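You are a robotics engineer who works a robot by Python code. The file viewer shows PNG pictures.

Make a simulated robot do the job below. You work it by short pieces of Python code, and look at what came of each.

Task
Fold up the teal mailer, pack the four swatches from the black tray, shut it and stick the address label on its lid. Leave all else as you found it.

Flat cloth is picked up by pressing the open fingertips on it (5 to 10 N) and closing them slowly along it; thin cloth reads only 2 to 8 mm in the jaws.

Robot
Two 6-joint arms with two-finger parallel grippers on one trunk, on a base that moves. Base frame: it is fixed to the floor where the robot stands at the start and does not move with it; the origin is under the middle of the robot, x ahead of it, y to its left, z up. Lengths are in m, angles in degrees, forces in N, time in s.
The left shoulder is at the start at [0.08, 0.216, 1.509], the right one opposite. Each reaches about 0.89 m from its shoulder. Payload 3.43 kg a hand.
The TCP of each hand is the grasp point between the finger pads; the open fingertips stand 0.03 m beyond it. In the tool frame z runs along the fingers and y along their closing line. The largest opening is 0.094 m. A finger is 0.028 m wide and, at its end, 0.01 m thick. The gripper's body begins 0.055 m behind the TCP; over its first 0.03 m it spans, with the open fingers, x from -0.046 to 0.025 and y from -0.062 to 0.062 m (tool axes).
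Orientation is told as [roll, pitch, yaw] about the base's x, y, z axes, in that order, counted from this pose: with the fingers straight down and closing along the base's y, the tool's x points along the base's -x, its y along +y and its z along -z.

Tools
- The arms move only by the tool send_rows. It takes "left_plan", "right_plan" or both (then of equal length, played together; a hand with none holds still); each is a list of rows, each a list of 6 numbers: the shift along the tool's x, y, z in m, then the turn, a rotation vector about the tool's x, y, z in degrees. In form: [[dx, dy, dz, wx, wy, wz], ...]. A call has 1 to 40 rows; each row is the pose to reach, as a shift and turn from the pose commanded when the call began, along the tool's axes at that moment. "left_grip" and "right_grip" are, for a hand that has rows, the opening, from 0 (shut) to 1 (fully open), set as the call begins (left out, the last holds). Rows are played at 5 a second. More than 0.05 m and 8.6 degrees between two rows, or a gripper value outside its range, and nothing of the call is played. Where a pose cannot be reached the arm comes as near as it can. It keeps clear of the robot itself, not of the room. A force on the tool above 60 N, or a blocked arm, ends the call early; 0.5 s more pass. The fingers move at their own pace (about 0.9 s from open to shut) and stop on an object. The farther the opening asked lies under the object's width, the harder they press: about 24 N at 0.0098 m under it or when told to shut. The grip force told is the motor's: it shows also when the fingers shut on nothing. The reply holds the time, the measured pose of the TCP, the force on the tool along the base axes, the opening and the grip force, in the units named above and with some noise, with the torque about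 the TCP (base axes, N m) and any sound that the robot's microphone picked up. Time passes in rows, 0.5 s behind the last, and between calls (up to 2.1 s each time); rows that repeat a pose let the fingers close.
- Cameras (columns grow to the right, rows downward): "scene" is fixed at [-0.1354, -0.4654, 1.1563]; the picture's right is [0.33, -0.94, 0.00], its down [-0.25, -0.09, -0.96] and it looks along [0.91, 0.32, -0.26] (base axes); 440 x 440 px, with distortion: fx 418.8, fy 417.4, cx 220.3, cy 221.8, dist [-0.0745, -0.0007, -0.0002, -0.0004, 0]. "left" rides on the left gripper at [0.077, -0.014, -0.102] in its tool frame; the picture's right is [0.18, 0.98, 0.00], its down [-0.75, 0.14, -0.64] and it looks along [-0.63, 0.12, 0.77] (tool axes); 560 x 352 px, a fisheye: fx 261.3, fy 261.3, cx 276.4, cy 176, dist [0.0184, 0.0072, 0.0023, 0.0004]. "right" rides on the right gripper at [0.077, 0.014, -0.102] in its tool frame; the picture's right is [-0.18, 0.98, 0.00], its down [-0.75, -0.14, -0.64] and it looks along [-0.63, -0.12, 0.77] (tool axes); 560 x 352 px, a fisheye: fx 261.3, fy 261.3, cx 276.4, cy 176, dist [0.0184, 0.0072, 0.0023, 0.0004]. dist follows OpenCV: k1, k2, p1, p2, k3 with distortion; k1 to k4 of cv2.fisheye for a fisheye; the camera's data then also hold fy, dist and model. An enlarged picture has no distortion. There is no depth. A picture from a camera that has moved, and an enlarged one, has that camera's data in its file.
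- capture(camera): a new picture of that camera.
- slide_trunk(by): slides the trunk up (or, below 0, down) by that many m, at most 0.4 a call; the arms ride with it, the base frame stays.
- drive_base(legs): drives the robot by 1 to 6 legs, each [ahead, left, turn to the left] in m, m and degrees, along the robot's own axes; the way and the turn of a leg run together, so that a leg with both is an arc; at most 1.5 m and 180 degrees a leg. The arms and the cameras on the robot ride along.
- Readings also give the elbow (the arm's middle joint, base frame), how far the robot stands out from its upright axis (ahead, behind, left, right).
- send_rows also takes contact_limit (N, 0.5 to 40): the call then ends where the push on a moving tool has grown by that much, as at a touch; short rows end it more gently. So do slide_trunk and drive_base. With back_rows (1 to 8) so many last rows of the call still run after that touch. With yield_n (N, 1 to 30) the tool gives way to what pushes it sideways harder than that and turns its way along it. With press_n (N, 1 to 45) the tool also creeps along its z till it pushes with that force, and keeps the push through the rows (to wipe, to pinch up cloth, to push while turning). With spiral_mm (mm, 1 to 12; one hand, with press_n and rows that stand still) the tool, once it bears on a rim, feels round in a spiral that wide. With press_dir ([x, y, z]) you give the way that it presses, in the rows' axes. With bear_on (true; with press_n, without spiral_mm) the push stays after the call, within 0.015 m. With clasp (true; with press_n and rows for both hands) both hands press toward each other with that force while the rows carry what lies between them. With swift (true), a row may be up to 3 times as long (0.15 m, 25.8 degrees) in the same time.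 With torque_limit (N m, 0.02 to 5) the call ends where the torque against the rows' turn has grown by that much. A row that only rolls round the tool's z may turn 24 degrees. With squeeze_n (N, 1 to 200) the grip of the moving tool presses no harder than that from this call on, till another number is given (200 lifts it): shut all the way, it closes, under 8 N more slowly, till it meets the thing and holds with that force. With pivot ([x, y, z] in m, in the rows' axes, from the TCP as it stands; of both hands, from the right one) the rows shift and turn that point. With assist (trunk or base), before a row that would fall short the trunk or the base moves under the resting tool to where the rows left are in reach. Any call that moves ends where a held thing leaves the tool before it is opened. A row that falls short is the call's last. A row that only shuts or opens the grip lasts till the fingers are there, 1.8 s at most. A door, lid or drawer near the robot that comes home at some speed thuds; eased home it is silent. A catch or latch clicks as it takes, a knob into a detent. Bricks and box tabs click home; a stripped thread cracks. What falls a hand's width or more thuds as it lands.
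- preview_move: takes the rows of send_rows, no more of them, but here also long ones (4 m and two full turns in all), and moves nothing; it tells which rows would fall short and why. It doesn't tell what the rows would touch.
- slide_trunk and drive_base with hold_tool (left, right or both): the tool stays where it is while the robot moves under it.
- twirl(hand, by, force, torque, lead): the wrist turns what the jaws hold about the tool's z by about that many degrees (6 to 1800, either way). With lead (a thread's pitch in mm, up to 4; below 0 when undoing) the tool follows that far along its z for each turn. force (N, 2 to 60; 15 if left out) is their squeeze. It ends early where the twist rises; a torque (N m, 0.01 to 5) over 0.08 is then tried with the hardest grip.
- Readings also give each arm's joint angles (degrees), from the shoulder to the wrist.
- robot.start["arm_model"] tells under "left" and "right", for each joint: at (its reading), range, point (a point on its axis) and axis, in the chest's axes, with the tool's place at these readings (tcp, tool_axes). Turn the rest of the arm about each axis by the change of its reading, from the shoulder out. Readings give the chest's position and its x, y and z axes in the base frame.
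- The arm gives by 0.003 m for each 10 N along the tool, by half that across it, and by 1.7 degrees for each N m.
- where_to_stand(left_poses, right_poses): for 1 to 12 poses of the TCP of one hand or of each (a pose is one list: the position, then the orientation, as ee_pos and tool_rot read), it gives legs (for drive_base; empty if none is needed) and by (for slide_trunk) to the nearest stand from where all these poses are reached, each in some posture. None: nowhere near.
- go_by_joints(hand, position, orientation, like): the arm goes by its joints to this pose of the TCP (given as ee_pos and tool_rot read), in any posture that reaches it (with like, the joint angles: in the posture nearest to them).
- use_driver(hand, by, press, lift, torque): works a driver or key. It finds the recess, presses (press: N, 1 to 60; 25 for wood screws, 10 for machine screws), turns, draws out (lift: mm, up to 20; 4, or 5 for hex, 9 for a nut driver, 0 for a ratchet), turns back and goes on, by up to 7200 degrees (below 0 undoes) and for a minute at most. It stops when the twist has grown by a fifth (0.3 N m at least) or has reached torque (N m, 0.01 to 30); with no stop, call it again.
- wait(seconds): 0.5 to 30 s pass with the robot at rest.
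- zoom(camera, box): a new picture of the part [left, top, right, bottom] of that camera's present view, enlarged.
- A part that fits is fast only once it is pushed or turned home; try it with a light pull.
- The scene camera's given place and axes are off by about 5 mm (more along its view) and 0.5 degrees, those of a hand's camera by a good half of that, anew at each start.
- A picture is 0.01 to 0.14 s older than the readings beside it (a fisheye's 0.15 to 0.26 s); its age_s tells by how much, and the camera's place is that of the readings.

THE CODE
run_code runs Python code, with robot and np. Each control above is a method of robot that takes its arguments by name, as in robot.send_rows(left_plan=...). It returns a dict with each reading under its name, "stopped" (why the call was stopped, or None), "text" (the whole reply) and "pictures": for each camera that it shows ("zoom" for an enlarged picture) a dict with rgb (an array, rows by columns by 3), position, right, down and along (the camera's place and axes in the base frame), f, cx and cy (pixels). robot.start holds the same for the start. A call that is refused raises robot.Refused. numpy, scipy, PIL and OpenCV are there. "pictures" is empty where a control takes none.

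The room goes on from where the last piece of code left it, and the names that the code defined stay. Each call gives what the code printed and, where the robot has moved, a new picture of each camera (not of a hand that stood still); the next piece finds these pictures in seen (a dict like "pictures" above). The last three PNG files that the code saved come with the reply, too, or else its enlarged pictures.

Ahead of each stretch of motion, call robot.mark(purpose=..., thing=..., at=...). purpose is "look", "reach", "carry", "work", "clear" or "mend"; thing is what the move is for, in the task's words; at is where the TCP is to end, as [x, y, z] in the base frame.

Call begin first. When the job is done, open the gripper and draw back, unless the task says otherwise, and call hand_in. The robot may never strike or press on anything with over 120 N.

Request:
begin()

```text
The code runs in /workdir/runs/start0.
time_s: 0.0
left_ee_pos: [0.5129, -0.0257, 1.0937]
left_tool_rot: [0.0, -0.1, 0.0]
left_force: [0.6, 0.7, 0.5]
left_wrist_torque: [0.0, -0.03, -0.02]
left_gripper_width: 0.0941
left_grasp_force: 0.0
left_joint angles: [-29.1, 25.8, 0.0, 89.1, 0.0, -114.9, 29.1]
left_elbow: [0.2455, 0.1223, 1.1987]
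right_ee_pos: [0.3114, -0.3392, 0.9861]
right_tool_rot: [-0.2, 0.0, 0.1]
right_force: [-0.3, -0.3, -0.7]
right_wrist_torque: [-0.01, 0.01, -0.03]
right_gripper_width: 0.0941
right_grasp_force: 0.1
right_joint angles: [28.1, -14.5, 0.0, 118.7, -0.1, -104.1, -28.1]
right_elbow: [0.0312, -0.187, 1.1456]
trunk travel left (down, up): [-0.84, 0.0]
robot x, y, heading: [0.0005, 0.0009, 0.1]
stands out: [0.566, 0.332, 0.311, 0.401]
chest position: [-0.0, 0.0006, 1.5078]
chest axes: [[1.0, 0.0, -0.0002], [0.0, 1.0, 0.0001], [0.0002, -0.0001, 1.0]]
at 0 s; pictures: scene, right, left
```

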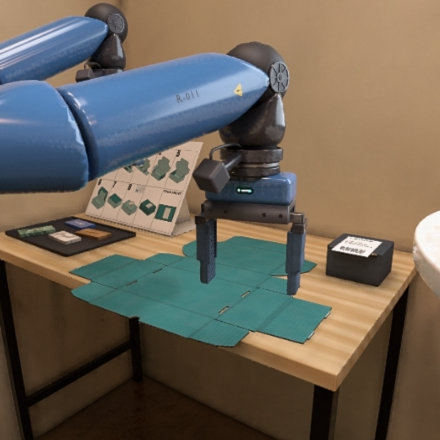

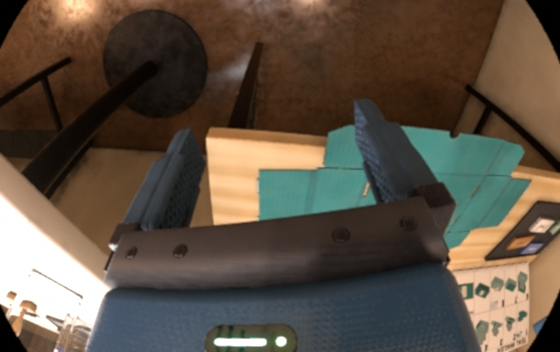

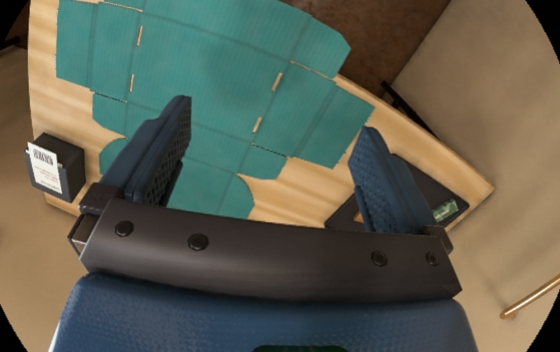

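```python
import json
print(robot.start.keys())
print(robot.start['arm_model'])
for k,v in robot.start['pictures'].items():
    print(k,{a:b for a,b in v.items() if a!='rgb'})
from PIL import Image
def sv(p,n): Image.fromarray(p['rgb'] if isinstance(p,dict) else p).save(n)
z=robot.zoom(camera='scene',box=[80,130,210,260]); sv(z['pictures']['zoom'],'a.png'); print(z['text'])
z=robot.zoom(camera='scene',box=[60,160,350,400]); sv(z['pictures']['zoom'],'b.png')
z=robot.zoom(camera='right',box=[440,255,550,352]); sv(z['pictures']['zoom'],'c.png')
```

```text
dict_keys(['stopped', 'text', 'time_s', 'left_ee_pos', 'left_tool_rot', 'left_force', 'left_wrist_torque', 'left_gripper_width', 'left_grasp_force', 'left_joint angles', 'left_elbow', 'right_ee_pos', 'right_tool_rot', 'right_force', 'right_wrist_torque', 'right_gripper_width', 'right_grasp_force', 'right_joint angles', 'right_elbow', 'trunk travel left (down, up)', 'robot x, y, heading', 'stands out', 'chest position', 'chest axes', 'pictures', 'arm_model'])
{'left': {'at': [-29.11, 25.85, 0.0, 89.07, 0.0, -114.92, 29.12], 'range': [[-107.0, 107.0], [-66.0, 124.0], [0.0, 0.0], [2.0, 147.0], [-164.0, 164.0], [-115.0, 115.0], [-172.0, 172.0]], 'point': [[0.0797, 0.2157, 0.1021], [0.0797, 0.2157, 0.0002], [0.1212, 0.1927, -0.0976], [0.2469, 0.1226, -0.3098], [0.3411, 0.0702, -0.3005], [0.5122, -0.0251, -0.2095], [0.5122, -0.0251, -0.2795]], 'axis': [[-0.0002, 0.0001, 1.0], [-0.4865, -0.8737, 0.0], [0.0, 0.0, 0.0], [-0.4865, -0.8737, 0.0], [-0.7922, 0.4412, -0.4215], [-0.4865, -0.8737, -0.0001], [-0.0002, 0.0, 1.0]], 'slides': [False, False, False, False, False, False, False], 'tcp': [0.5122, -0.0251, -0.4145], 'tool_axes': [[-1.0, -0.0001, -0.0002], [-0.0001, 1.0, 0.0], [0.0002, 0.0, -1.0]]}, 'right': {'at': [28.05, -14.53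, 0.0, 118.74, -0.14, -104.09, -28.12], 'range': [[-107.0, 107.0], [-66.0, 124.0], [0.0, 0.0], [2.0, 147.0], [-164.0, 164.0], [-115.0, 115.0], [-172.0, 172.0]], 'point': [[0.0797, -0.2155, 0.1021], [0.0797, -0.2155, 0.0002], [0.0557, -0.2027, -0.105], [0.0312, -0.1896, -0.3599], [0.1261, -0.2403, -0.3708], [0.3109, -0.3387, -0.3177], [0.3109, -0.3389, -0.3877]], 'axis': [[0.0002, -0.0001, -1.0], [-0.4703, -0.8825, 0.0], [0.0, 0.0, 0.0], [-0.4703, -0.8825, 0.0], [0.8554, -0.4559, 0.2458], [-0.4708, -0.8822, 0.0023], [0.001, -0.0032, -1.0]], 'slides': [False, False, False, False, False, False, False], 'tcp': [0.3111, -0.3394, -0.5227], 'tool_axes': [[-1.0, -0.0005, -0.001], [-0.0005, 1.0, -0.0032], [0.001, -0.0032, -1.0]]}}
scene {'position': array([-0.1354, -0.4654,  1.1563]), 'right': array([ 0.3304, -0.9438,  0.    ]), 'down': array([-0.2489, -0.0871, -0.9646]), 'along': array([ 0.9104,  0.3187, -0.2637]), 'f': 418.8, 'cx': 220.3, 'cy': 221.8, 'fy': 417.4, 'dist': array([-0.0745, -0.0007, -0.0002, -0.0004,  0.    ]), 'model': 'radial', 'age_s': 0.068}
right {'position': array([ 0.2344, -0.3233,  1.0879]), 'right': array([ 0.1844,  0.9829, -0.0024]), 'down': array([ 0.7526, -0.1397,  0.6434]), 'along': array([ 0.6321, -0.1204, -0.7655]), 'f': 261.3, 'cx': 276.4, 'cy': 176.0, 'fy': 261.3, 'dist': array([0.0184, 0.0072, 0.0023, 0.0004]), 'model': 'fisheye', 'age_s': 0.197}
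left {'position': array([ 0.4365, -0.0401,  1.1945]), 'right': array([-0.1841,  0.9829,  0.0017]), 'down': array([0.7545, 0.1401, 0.6411]), 'along': array([ 0.6299,  0.1194, -0.7674]), 'f': 261.3, 'cx': 276.4, 'cy': 176.0, 'fy': 261.3, 'dist': array([0.0184, 0.0072, 0.0023, 0.0004]), 'model': 'fisheye', 'age_s': 0.193}
3.34 times; it has an f, cx and cy of its own
at 0 s; pictures: a.png, b.png, c.png
```

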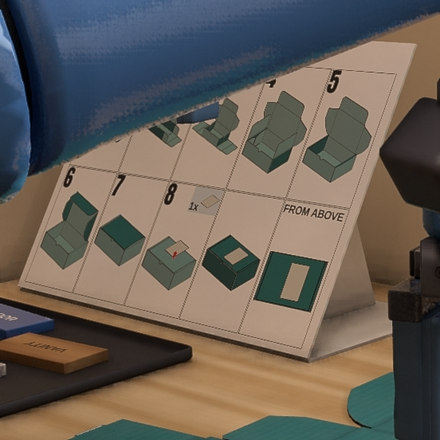

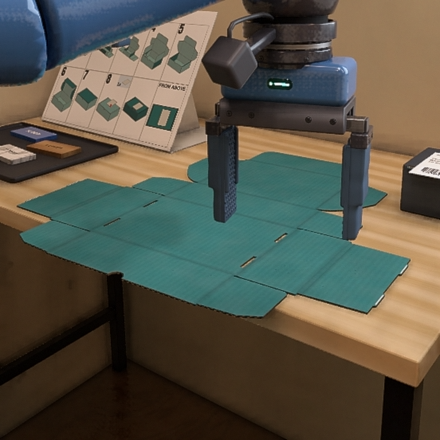

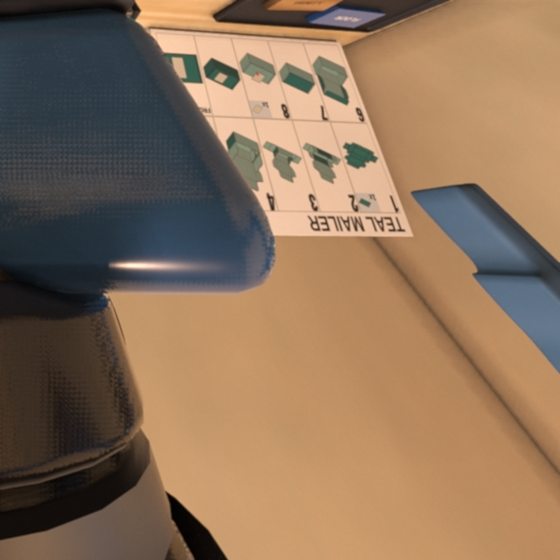

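```python
def zm(cam,box,n,rot=0,scale=1):
    z=robot.zoom(camera=cam,box=box); p=z['pictures']['zoom']
    im=Image.fromarray(p['rgb'])
    if rot: im=im.rotate(rot,expand=True)
    if scale!=1: im=im.resize((int(im.width*scale),int(im.height*scale)),Image.LANCZOS)
    im.save(n); return p
p=zm('right',[470,258,535,335],'a.png',180,1.6)
p=zm('scene',[130,138,205,213],'b.png',0,2)
p=zm('scene',[85,170,150,235],'c.png',0,2)
```

```text
at 0 s; pictures: a.png, b.png, c.png
```

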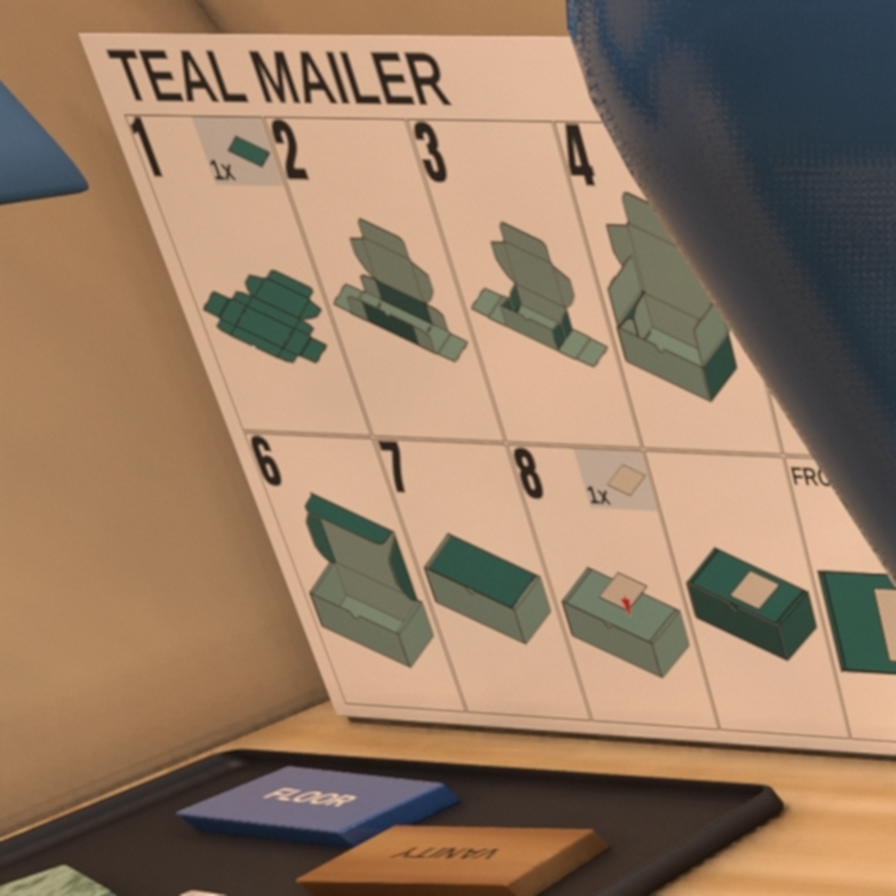

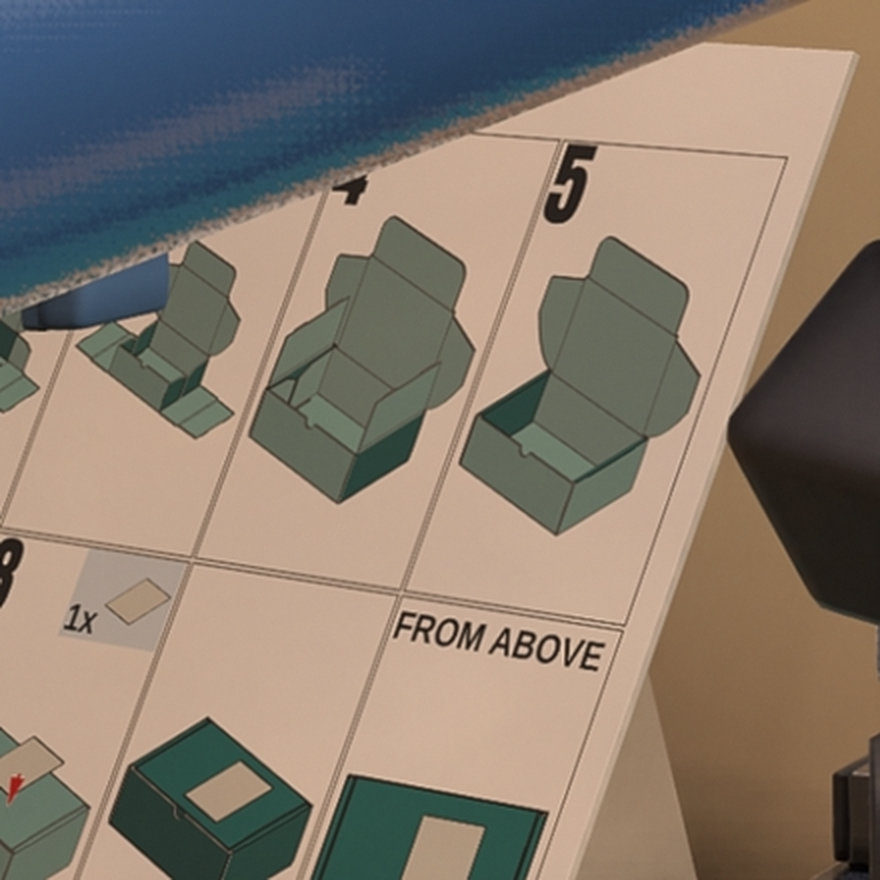

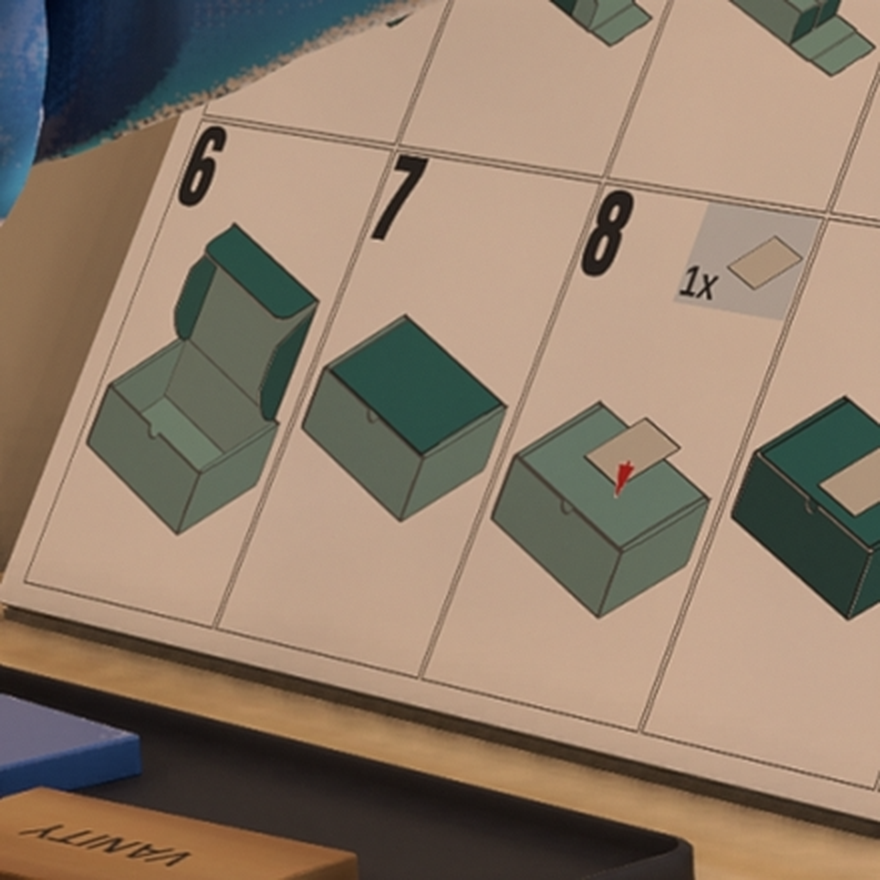

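```python
import cv2
S0=robot.start['pictures']
def ray(p,u,v):
    f=p['f']; fy=p.get('fy',f); m=p.get('model',None)
    K=np.array([[f,0,p['cx']],[0,fy,p['cy']],[0,0,1.]])
    pt=np.array([[[u,v]]],float)
    if m=='fisheye':
        xd=(u-p['cx'])/f; yd=(v-p['cy'])/fy; td=np.hypot(xd,yd); k=p['dist']; t=td
        for _ in range(20): t=td/(1+k[0]*t**2+k[1]*t**4+k[2]*t**6+k[3]*t**8)
        s=np.sin(t)/max(td,1e-9); d=xd*s*p['right']+yd*s*p['down']+np.cos(t)*p['along']
    else:
        if m=='radial': x,y=cv2.undistortPoints(pt,K,np.array(p['dist']))[0,0]
        else: x,y=(u-p['cx'])/f,(v-p['cy'])/fy
        d=x*p['right']+y*p['down']+p['along']
    return np.array(p['position'],float),d/np.linalg.norm(d)
def proj(p,P):
    P=np.atleast_2d(P)-p['position']; X=P@p['right'];Y=P@p['down'];Z=P@p['along']
    f=p['f']; fy=p.get('fy',f); m=p.get('model',None)
    if m=='fisheye':
        r=np.hypot(X,Y); t=np.arctan2(r,Z); k=p['dist']; td=t*(1+k[0]*t**2+k[1]*t**4+k[2]*t**6+k[3]*t**8)
        x=X/np.maximum(r,1e-9)*td; y=Y/np.maximum(r,1e-9)*td
    else:
        Z=np.where(Z<1e-3,1e-3,Z)
        x=X/Z;y=Y/Z
        if m=='radial':
            k=p['dist']; r2=x*x+y*y; g=1+k[0]*r2+k[1]*r2**2+k[4]*r2**3
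            x,y=x*g+2*k[2]*x*y+k[3]*(r2+2*x*x), y*g+k[2]*(r2+2*y*y)+2*k[3]*x*y
    return np.stack([x*f+p['cx'],y*fy+p['cy']],-1)
def onz(p,u,v,z):
    o,d=ray(p,u,v); return o+d*(z-o[2])/d[2]
def tri(*obs):
    A=np.zeros((3,3));b=np.zeros(3);R=[]
    for p,u,v in obs:
        o,d=ray(p,u,v); M=np.eye(3)-np.outer(d,d); A+=M;b+=M@o;R.append((o,M))
    P=np.linalg.solve(A,b); return P,[round(float(np.linalg.norm(M@(P-o))),4) for o,M in R]
ZL1=zm('left',[30,0,230,200],'a.png',0,1.5)
ZL2=zm('left',[200,0,400,200],'b.png',0,1.5)
ZS1=zm('scene',[200,240,350,390],'c.png',0,2)
for p in (ZL1,ZS1): print({a:b for a,b in p.items() if a!='rgb'},p['rgb'].shape)
```

```text
{'position': array([ 0.4365, -0.0401,  1.1945]), 'right': array([-0.1841,  0.9829,  0.0017]), 'down': array([0.7545, 0.1401, 0.6411]), 'along': array([ 0.6299,  0.1194, -0.7674]), 'f': 378.5, 'cx': 627.8, 'cy': 479.7, 'age_s': 0.193} (560, 560, 3)
{'position': array([-0.1354, -0.4654,  1.1563]), 'right': array([ 0.3304, -0.9438,  0.    ]), 'down': array([-0.2489, -0.0871, -0.9646]), 'along': array([ 0.9104,  0.3187, -0.2637]), 'f': 1196.1, 'cx': 60.1, 'cy': -52.4, 'age_s': 0.068} (440, 440, 3)
at 0 s; pictures: a.png, b.png, c.png
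```

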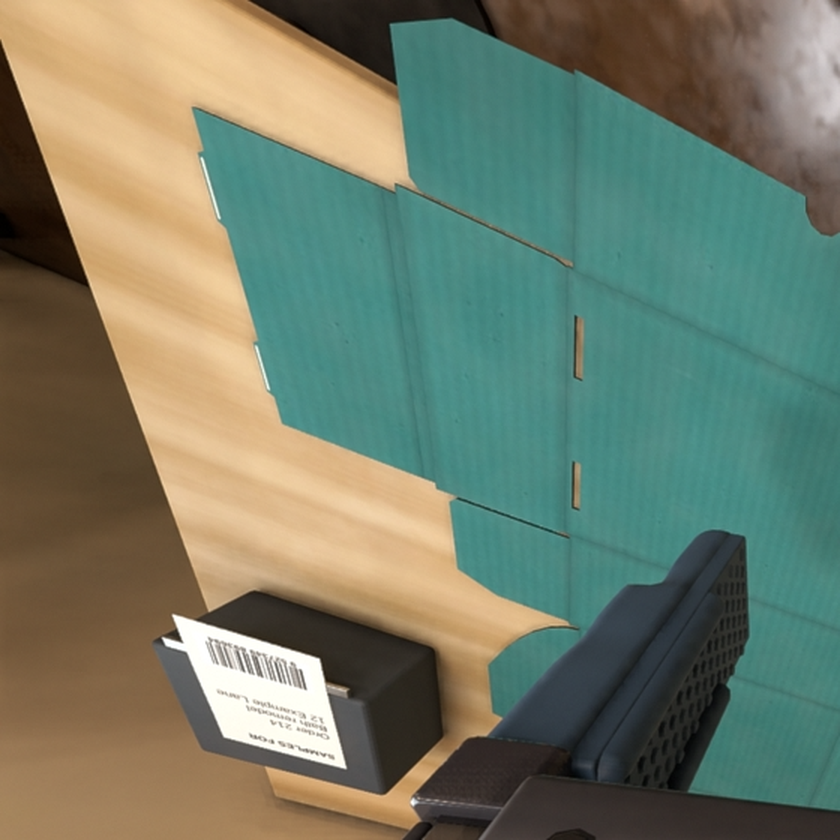

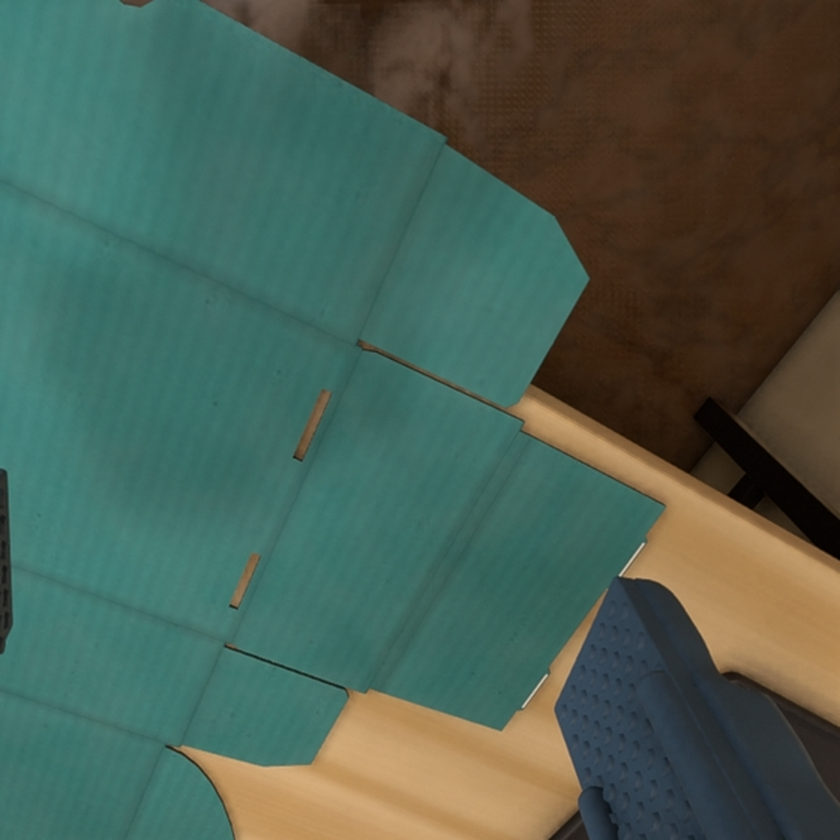

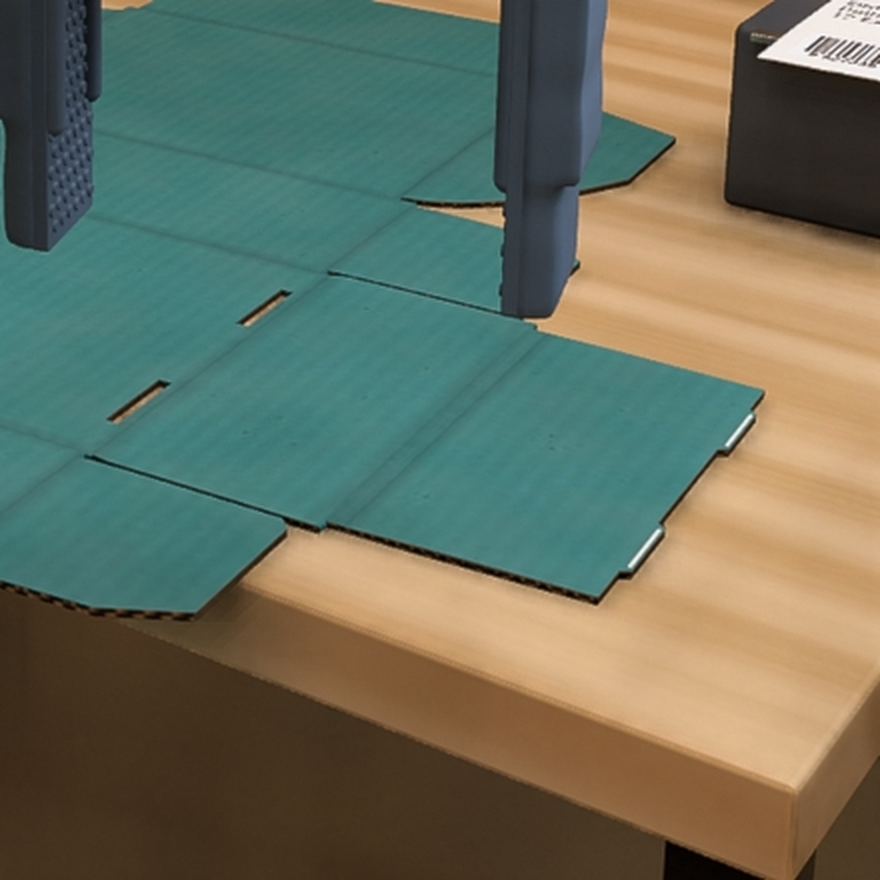

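```python
def sc(u,v,s): return ((u+.5)/s-.5,(v+.5)/s-.5)
for a,b in [((192,107),(597,598)),((282,424),(765,391)),((571,264),(88,457)),((569,537),(329,272)),((396,184),(321,527)),((390,24),(191,614))]:
    print(tri((ZL1,*sc(*a,1.5)),(ZS1,*sc(*b,2))))
def ortho(p,z,x0,x1,y0,y1,res=0.001):
    xs=np.arange(x1,x0,-res); ys=np.arange(y1,y0,-res)
    X,Y=np.meshgrid(xs,ys,indexing='ij'); P=np.stack([X.ravel(),Y.ravel(),np.full(X.size,z)],-1)
    uv=proj(p,P).astype(np.float32).reshape(X.shape+(2,))
    return cv2.remap(p['rgb'],uv[...,0],uv[...,1],cv2.INTER_CUBIC)
def grid(im,x1,y1,res,step=0.05):
    im=im.copy();H,W=im.shape[:2]
    for x in np.arange(np.floor(x1/step)*step,x1-H*res,-step):
        r=int(round((x1-x)/res)); cv2.line(im,(0,r),(12,r),(255,255,0),1); cv2.putText(im,'%.2f'%x,(14,r+4),0,.35,(255,255,0))
        for y in np.arange(np.floor(y1/step)*step,y1-W*res,-step):
            c=int(round((y1-y)/res)); cv2.drawMarker(im,(c,r),(255,255,0),0,5)
    for y in np.arange(np.floor(y1/step)*step,y1-W*res,-step):
        c=int(round((y1-y)/res)); cv2.putText(im,'%.2f'%y,(c-14,12),0,.35,(255,255,0))
    return im
```

```text
(array([ 0.4520214 , -0.39738496,  0.80110875]), [0.0006, 0.0006])
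(array([ 0.5967941 , -0.43038573,  0.79968085]), [0.0015, 0.0015])
(array([ 0.48186322, -0.23749447,  0.79839825]), [0.0014, 0.0014])
(array([ 0.64337633, -0.27278729,  0.79703213]), [0.0002, 0.0002])
(array([ 0.46407817, -0.31600309,  0.79967997]), [0.0006, 0.0006])
(array([ 0.40725444, -0.29530279,  0.80100912]), [0.0001, 0.0001])
at 0 s; pictures: none, as the robot has not moved
```

```python
def hires(cam,z,x0,x1,y0,y1,res,tile=70,base=None):
    "top-down mosaic from enlarged pictures"
    if base is None: base=robot.capture(camera=cam)['pictures'][cam]
    xs=np.arange(x1,x0,-res); ys=np.arange(y1,y0,-res)
    X,Y=np.meshgrid(xs,ys,indexing='ij'); P=np.stack([X.ravel(),Y.ravel(),np.full(X.size,z)],-1)
    uv=proj(base,P); H,W=base['rgb'].shape[:2]
    out=np.zeros((X.size,3),np.uint8)
    for u0 in range(0,W,tile):
        for v0 in range(0,H,tile):
            m=(uv[:,0]>=u0)&(uv[:,0]<u0+tile)&(uv[:,1]>=v0)&(uv[:,1]<v0+tile)
            if m.sum()<20: continue
            try: p=robot.zoom(camera=cam,box=[max(0,u0-12),max(0,v0-12),min(W,u0+tile+12),min(H,v0+tile+12)])['pictures']['zoom']
            except Exception as e: continue
            q=proj(p,P[m]).astype(np.float32)
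            from scipy.ndimage import map_coordinates
            for c in range(3): out[m,c]=map_coordinates(p['rgb'][...,c],[q[:,1],q[:,0]],order=1)
    return out.reshape(X.shape+(3,))
im=ortho(S0['left'],0.799,0.35,1.1,-0.55,0.55); sv(grid(im,1.1,0.55,0.001),'a.png')
im=ortho(S0['scene'],0.799,0.35,1.1,-0.55,0.55); sv(grid(im,1.1,0.55,0.001),'b.png')
im=ortho(S0['right'],0.799,0.35,1.1,-0.55,0.55); sv(grid(im,1.1,0.55,0.001),'c.png')
```

```text
at 0 s; pictures: a.png, b.png, c.png
```

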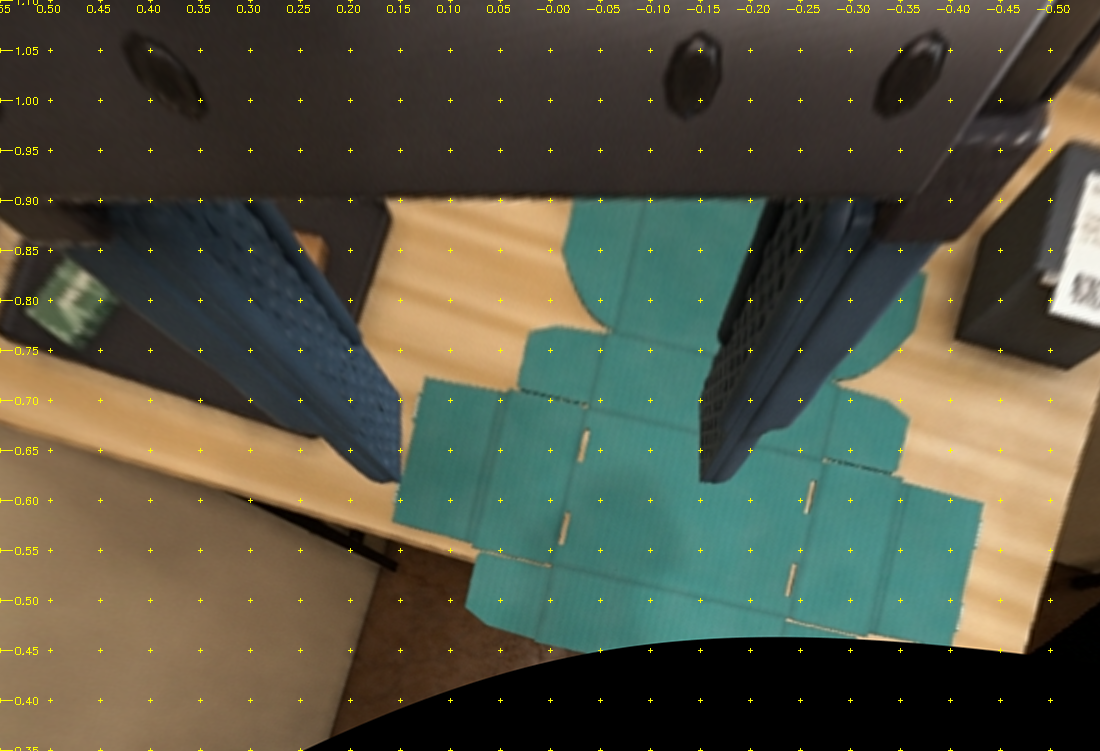

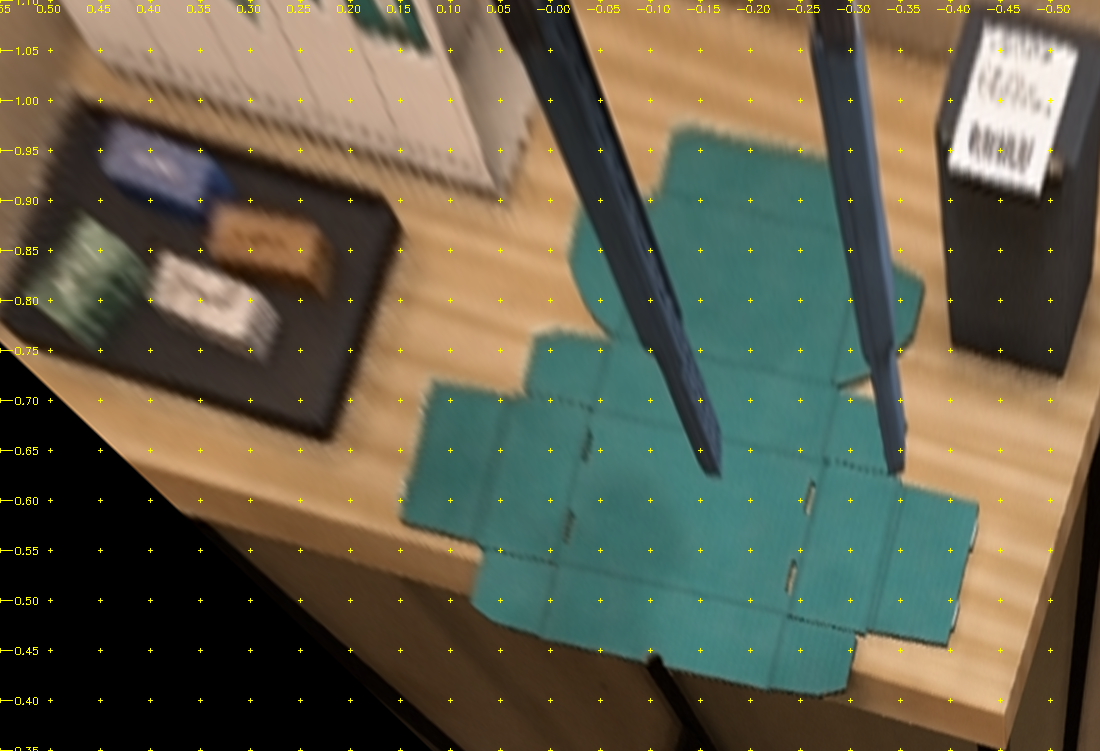

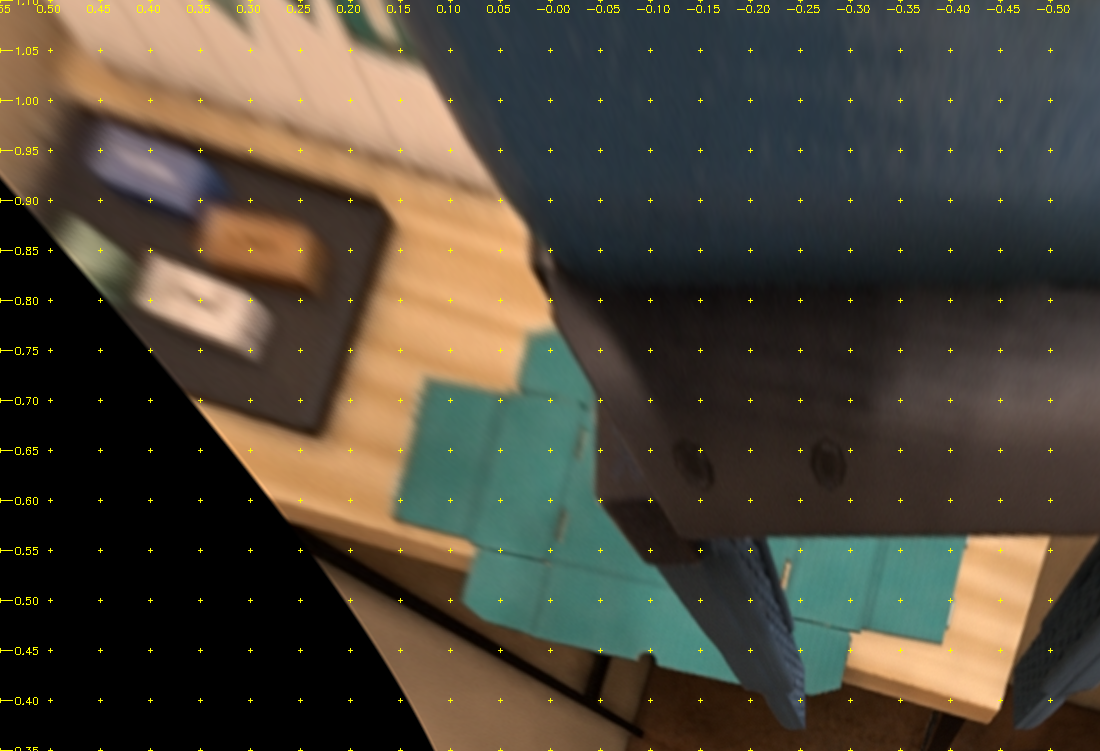

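```python
from scipy.ndimage import map_coordinates
from scipy.spatial.transform import Rotation as Rot, Slerp
def Rz(a): return Rot.from_euler('z',a,degrees=True).as_matrix()
class Fr:
    def __init__(s,o,yaw): s.o=np.array(o,float); s.yaw=yaw; s.R=Rz(yaw)
    def w(s,p): return np.asarray(p,float)@s.R.T+s.o
    def l(s,P): return (np.asarray(P,float)-s.o)@s.R
B=Fr([0.589,-0.137,0.796],-12.5)
def mosaic(cam,F,z,x0,x1,y0,y1,res,tile=70,step=0.05):
    base=robot.capture(camera=cam)['pictures'][cam]
    xs=np.arange(x1,x0,-res); ys=np.arange(y1,y0,-res)
    X,Y=np.meshgrid(xs,ys,indexing='ij'); P=F.w(np.stack([X.ravel(),Y.ravel(),np.full(X.size,z)],-1))
    uv=proj(base,P); H,W=base['rgb'].shape[:2]
    out=np.zeros((X.size,3),np.uint8)
    for u0 in range(0,W,tile):
        for v0 in range(0,H,tile):
            m=(uv[:,0]>=u0)&(uv[:,0]<u0+tile)&(uv[:,1]>=v0)&(uv[:,1]<v0+tile)
            if m.sum()<20: continue
            try: p=robot.zoom(camera=cam,box=[max(0,u0-12),max(0,v0-12),min(W,u0+tile+12),min(H,v0+tile+12)])['pictures']['zoom']
            except Exception as e: continue
            q=proj(p,P[m])
            for c in range(3): out[m,c]=map_coordinates(p['rgb'][...,c],[q[:,1],q[:,0]],order=1)
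    return grid(out.reshape(X.shape+(3,)),x1,y1,res,step)
import time; t=time.time()
sv(mosaic('left',B,0.003,-0.18,0.32,-0.32,0.32,0.0005),'a.png'); print(time.time()-t)
sv(mosaic('scene',B,0.003,-0.18,0.42,-0.32,0.32,0.0006),'b.png')
zm('scene',[180,130,330,300],'c.png',0,2);
```

```text
30.599698781967163
at 0 s; pictures: a.png, b.png, c.png
```

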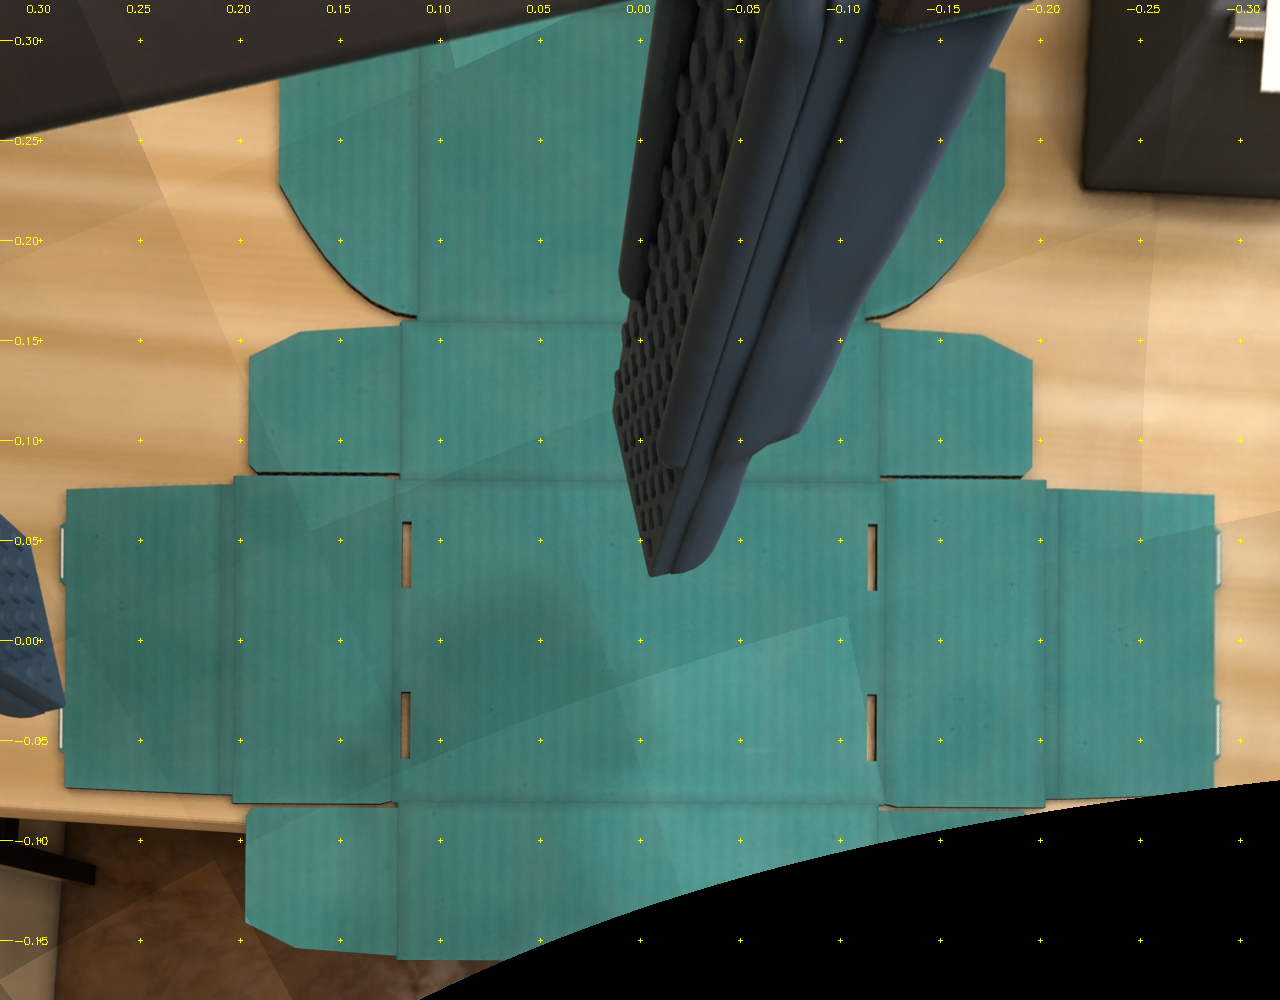

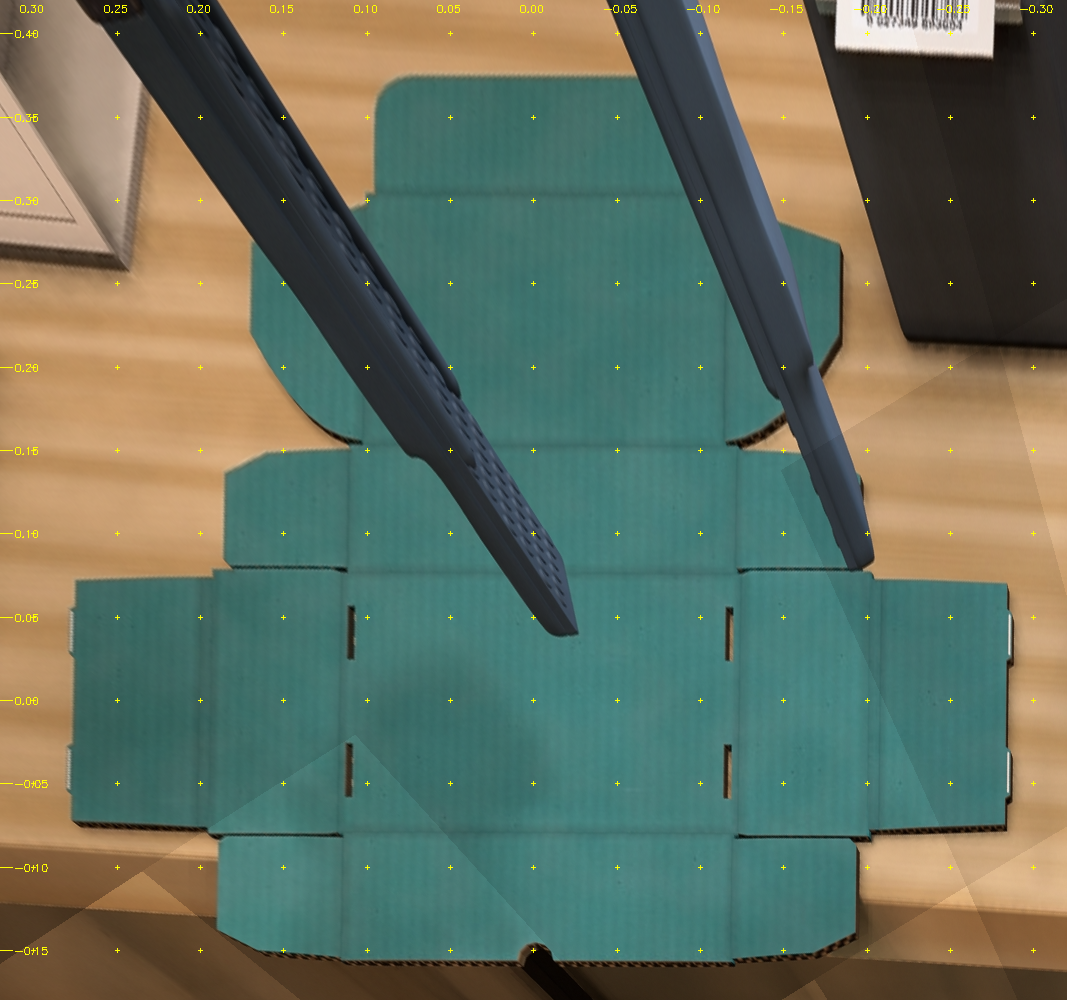

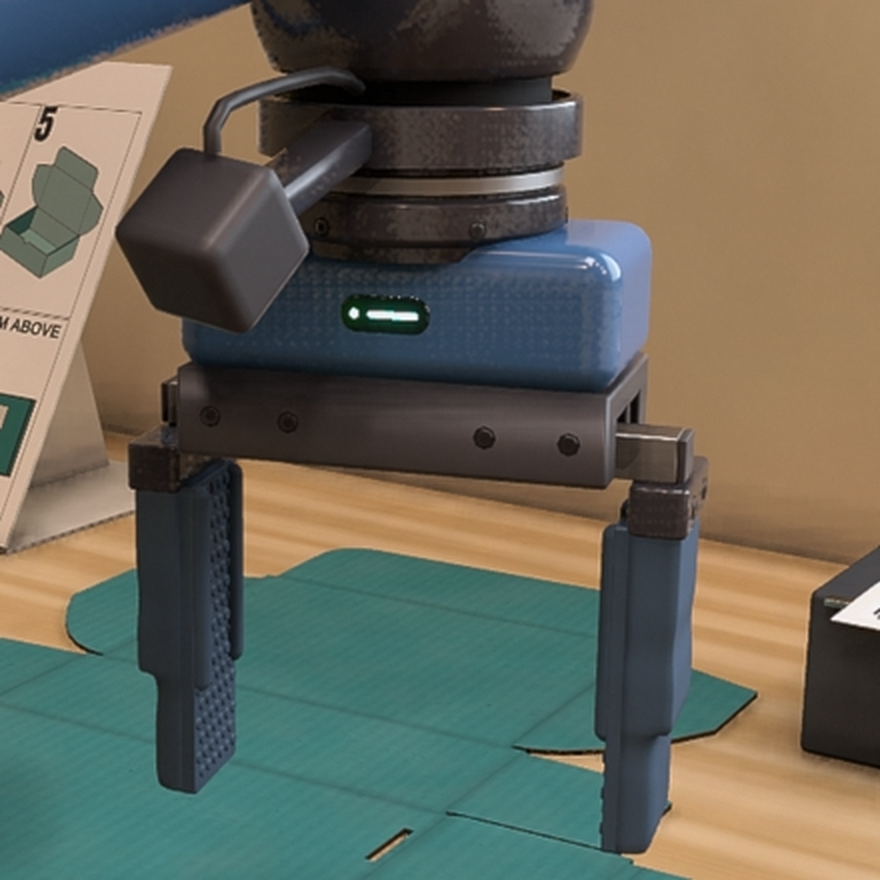

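```python
p=robot.capture(camera='right')['pictures']['right']; Image.fromarray(p['rgb']).rotate(180).resize((1400,880),Image.LANCZOS).save('a.png')
ZS2=zm('scene',[320,220,400,300],'b.png',0,2)
ZS3=zm('scene',[0,170,140,310],'c.png',0,2)
```

```text
at 0 s; pictures: a.png, b.png, c.png
```

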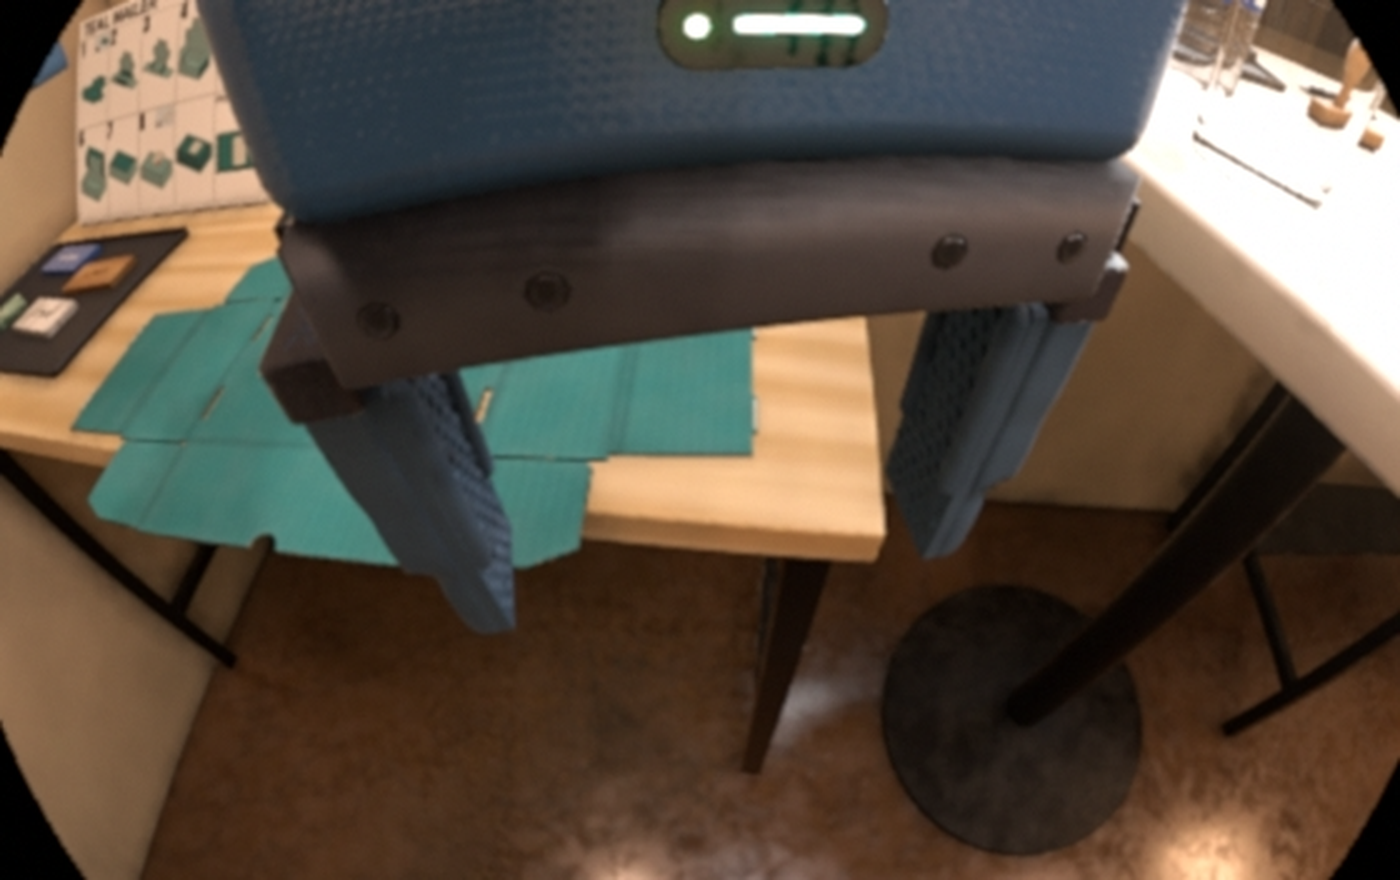

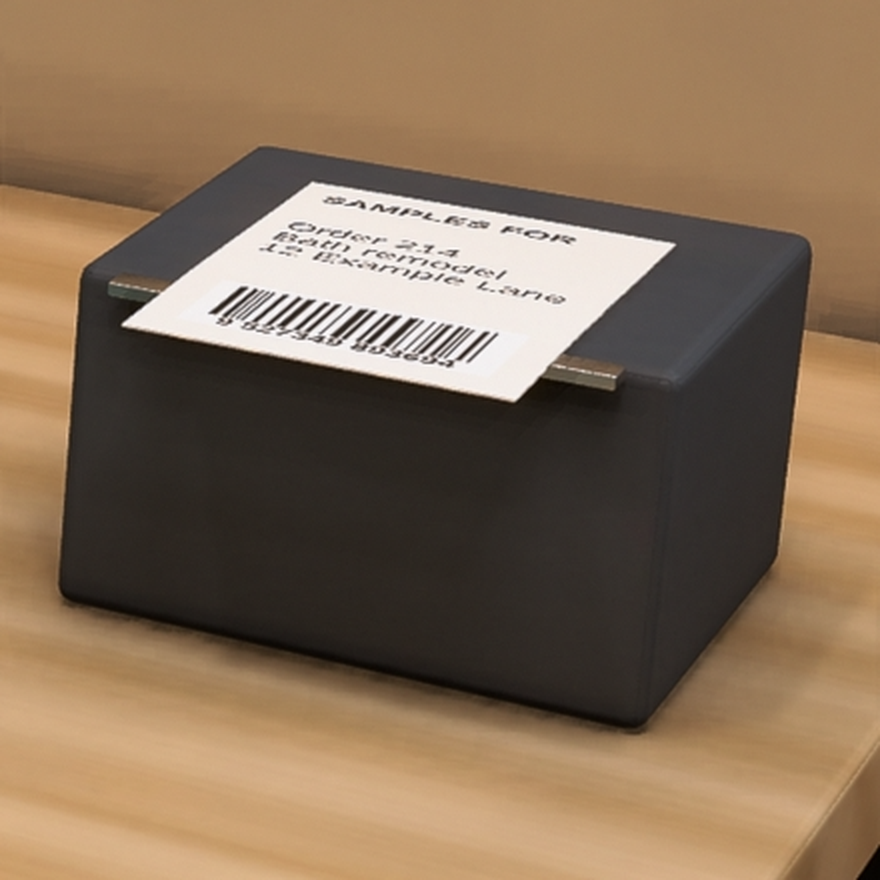

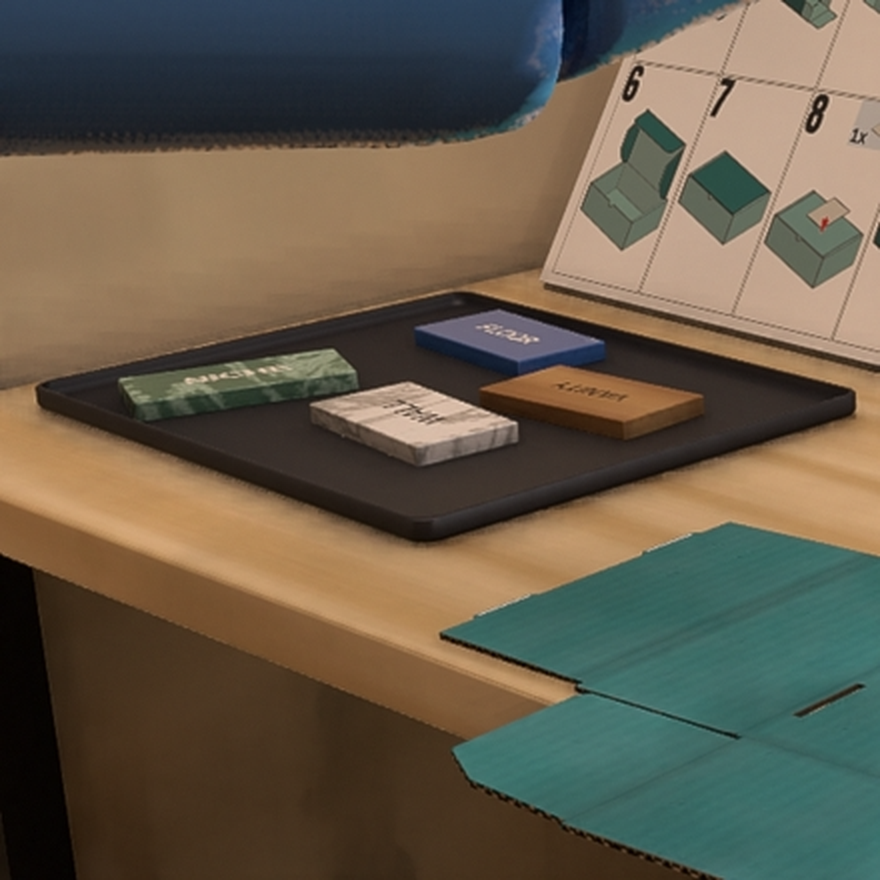

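```python
pr=S0['right']; ps=S0['scene']; pl=S0['left']
def r180(u,v): return (560-(u+.5)/2.5-.5, 352-(v+.5)/2.5-.5)
for uv in [(882,710),(1142,730),(1010,586),(1015,855),(1018,715)]: print('ped',onz(pr,*r180(*uv),0.02).round(3))
for uv in [(752,772),(232,665),(980,502),(1170,512)]: print('leg',onz(pr,*r180(*uv),0.0).round(3))
for z in (1.0,1.03,1.05,1.07):
    print(z,[onz(pr,*r180(*uv),z)[:2].round(3).tolist() for uv in [(1135,155),(1200,205),(1300,285),(1399,385)]],[onz(ps,*uv,z)[:2].round(3).tolist() for uv in [(439,211),(420,222),(414,240),(422,255),(439,266)]])
print('table corners',[onz(ps,*uv,0.796).round(3) for uv in [(335,377),(420,255),(0,232)]])
for a,b in [((122,327),(320,657)),((517,403),(173,614)),((313,183),(346,769)),((677,243),(223,751))]:
    print('label',tri((ZS2,*sc(*a,2)),(ZL1,*sc(*b,1.5))))
```

```text
ped [ 0.477 -0.67   0.02 ]
ped [ 0.286 -1.144  0.02 ]
ped [ 0.643 -0.998  0.02 ]
ped [ 0.17  -0.815  0.02 ]
ped [ 0.398 -0.908  0.02 ]
leg [ 0.426 -0.436  0.   ]
leg [0.723 0.551 0.   ]
leg [ 0.853 -1.032  0.   ]
leg [ 0.713 -1.519  0.   ]
1.0 [[0.422, -0.534], [0.385, -0.537], [0.337, -0.547], [0.289, -0.552]] [[0.582, -0.585], [0.498, -0.548], [0.402, -0.531], [0.346, -0.535], [0.314, -0.548]]
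1.03 [[0.358, -0.462], [0.333, -0.464], [0.302, -0.471], [0.27, -0.474]] [[0.444, -0.562], [0.376, -0.532], [0.299, -0.519], [0.253, -0.521], [0.228, -0.532]]
1.05 [[0.315, -0.414], [0.299, -0.416], [0.279, -0.42], [0.258, -0.422]] [[0.352, -0.547], [0.295, -0.522], [0.23, -0.51], [0.192, -0.513], [0.171, -0.522]]
1.07 [[0.273, -0.366], [0.265, -0.367], [0.255, -0.369], [0.246, -0.37]] [[0.261, -0.532], [0.214, -0.511], [0.162, -0.502], [0.13, -0.504], [0.113, -0.511]]
table corners [array([ 0.385, -0.452,  0.796]), array([ 0.972, -0.62 ,  0.796]), array([0.774, 0.566, 0.796])]
label (array([ 0.72320742, -0.41277355,  0.87025841]), [0.0019, 0.0019])
label (array([ 0.70274984, -0.48639482,  0.87099997]), [0.0025, 0.0025])
label (array([ 0.83542414, -0.4438112 ,  0.87095454]), [0.0029, 0.0029])
label (array([ 0.82444052, -0.51892368,  0.87229212]), [0.0066, 0.0066])
at 0 s; pictures: none, as the robot has not moved
```

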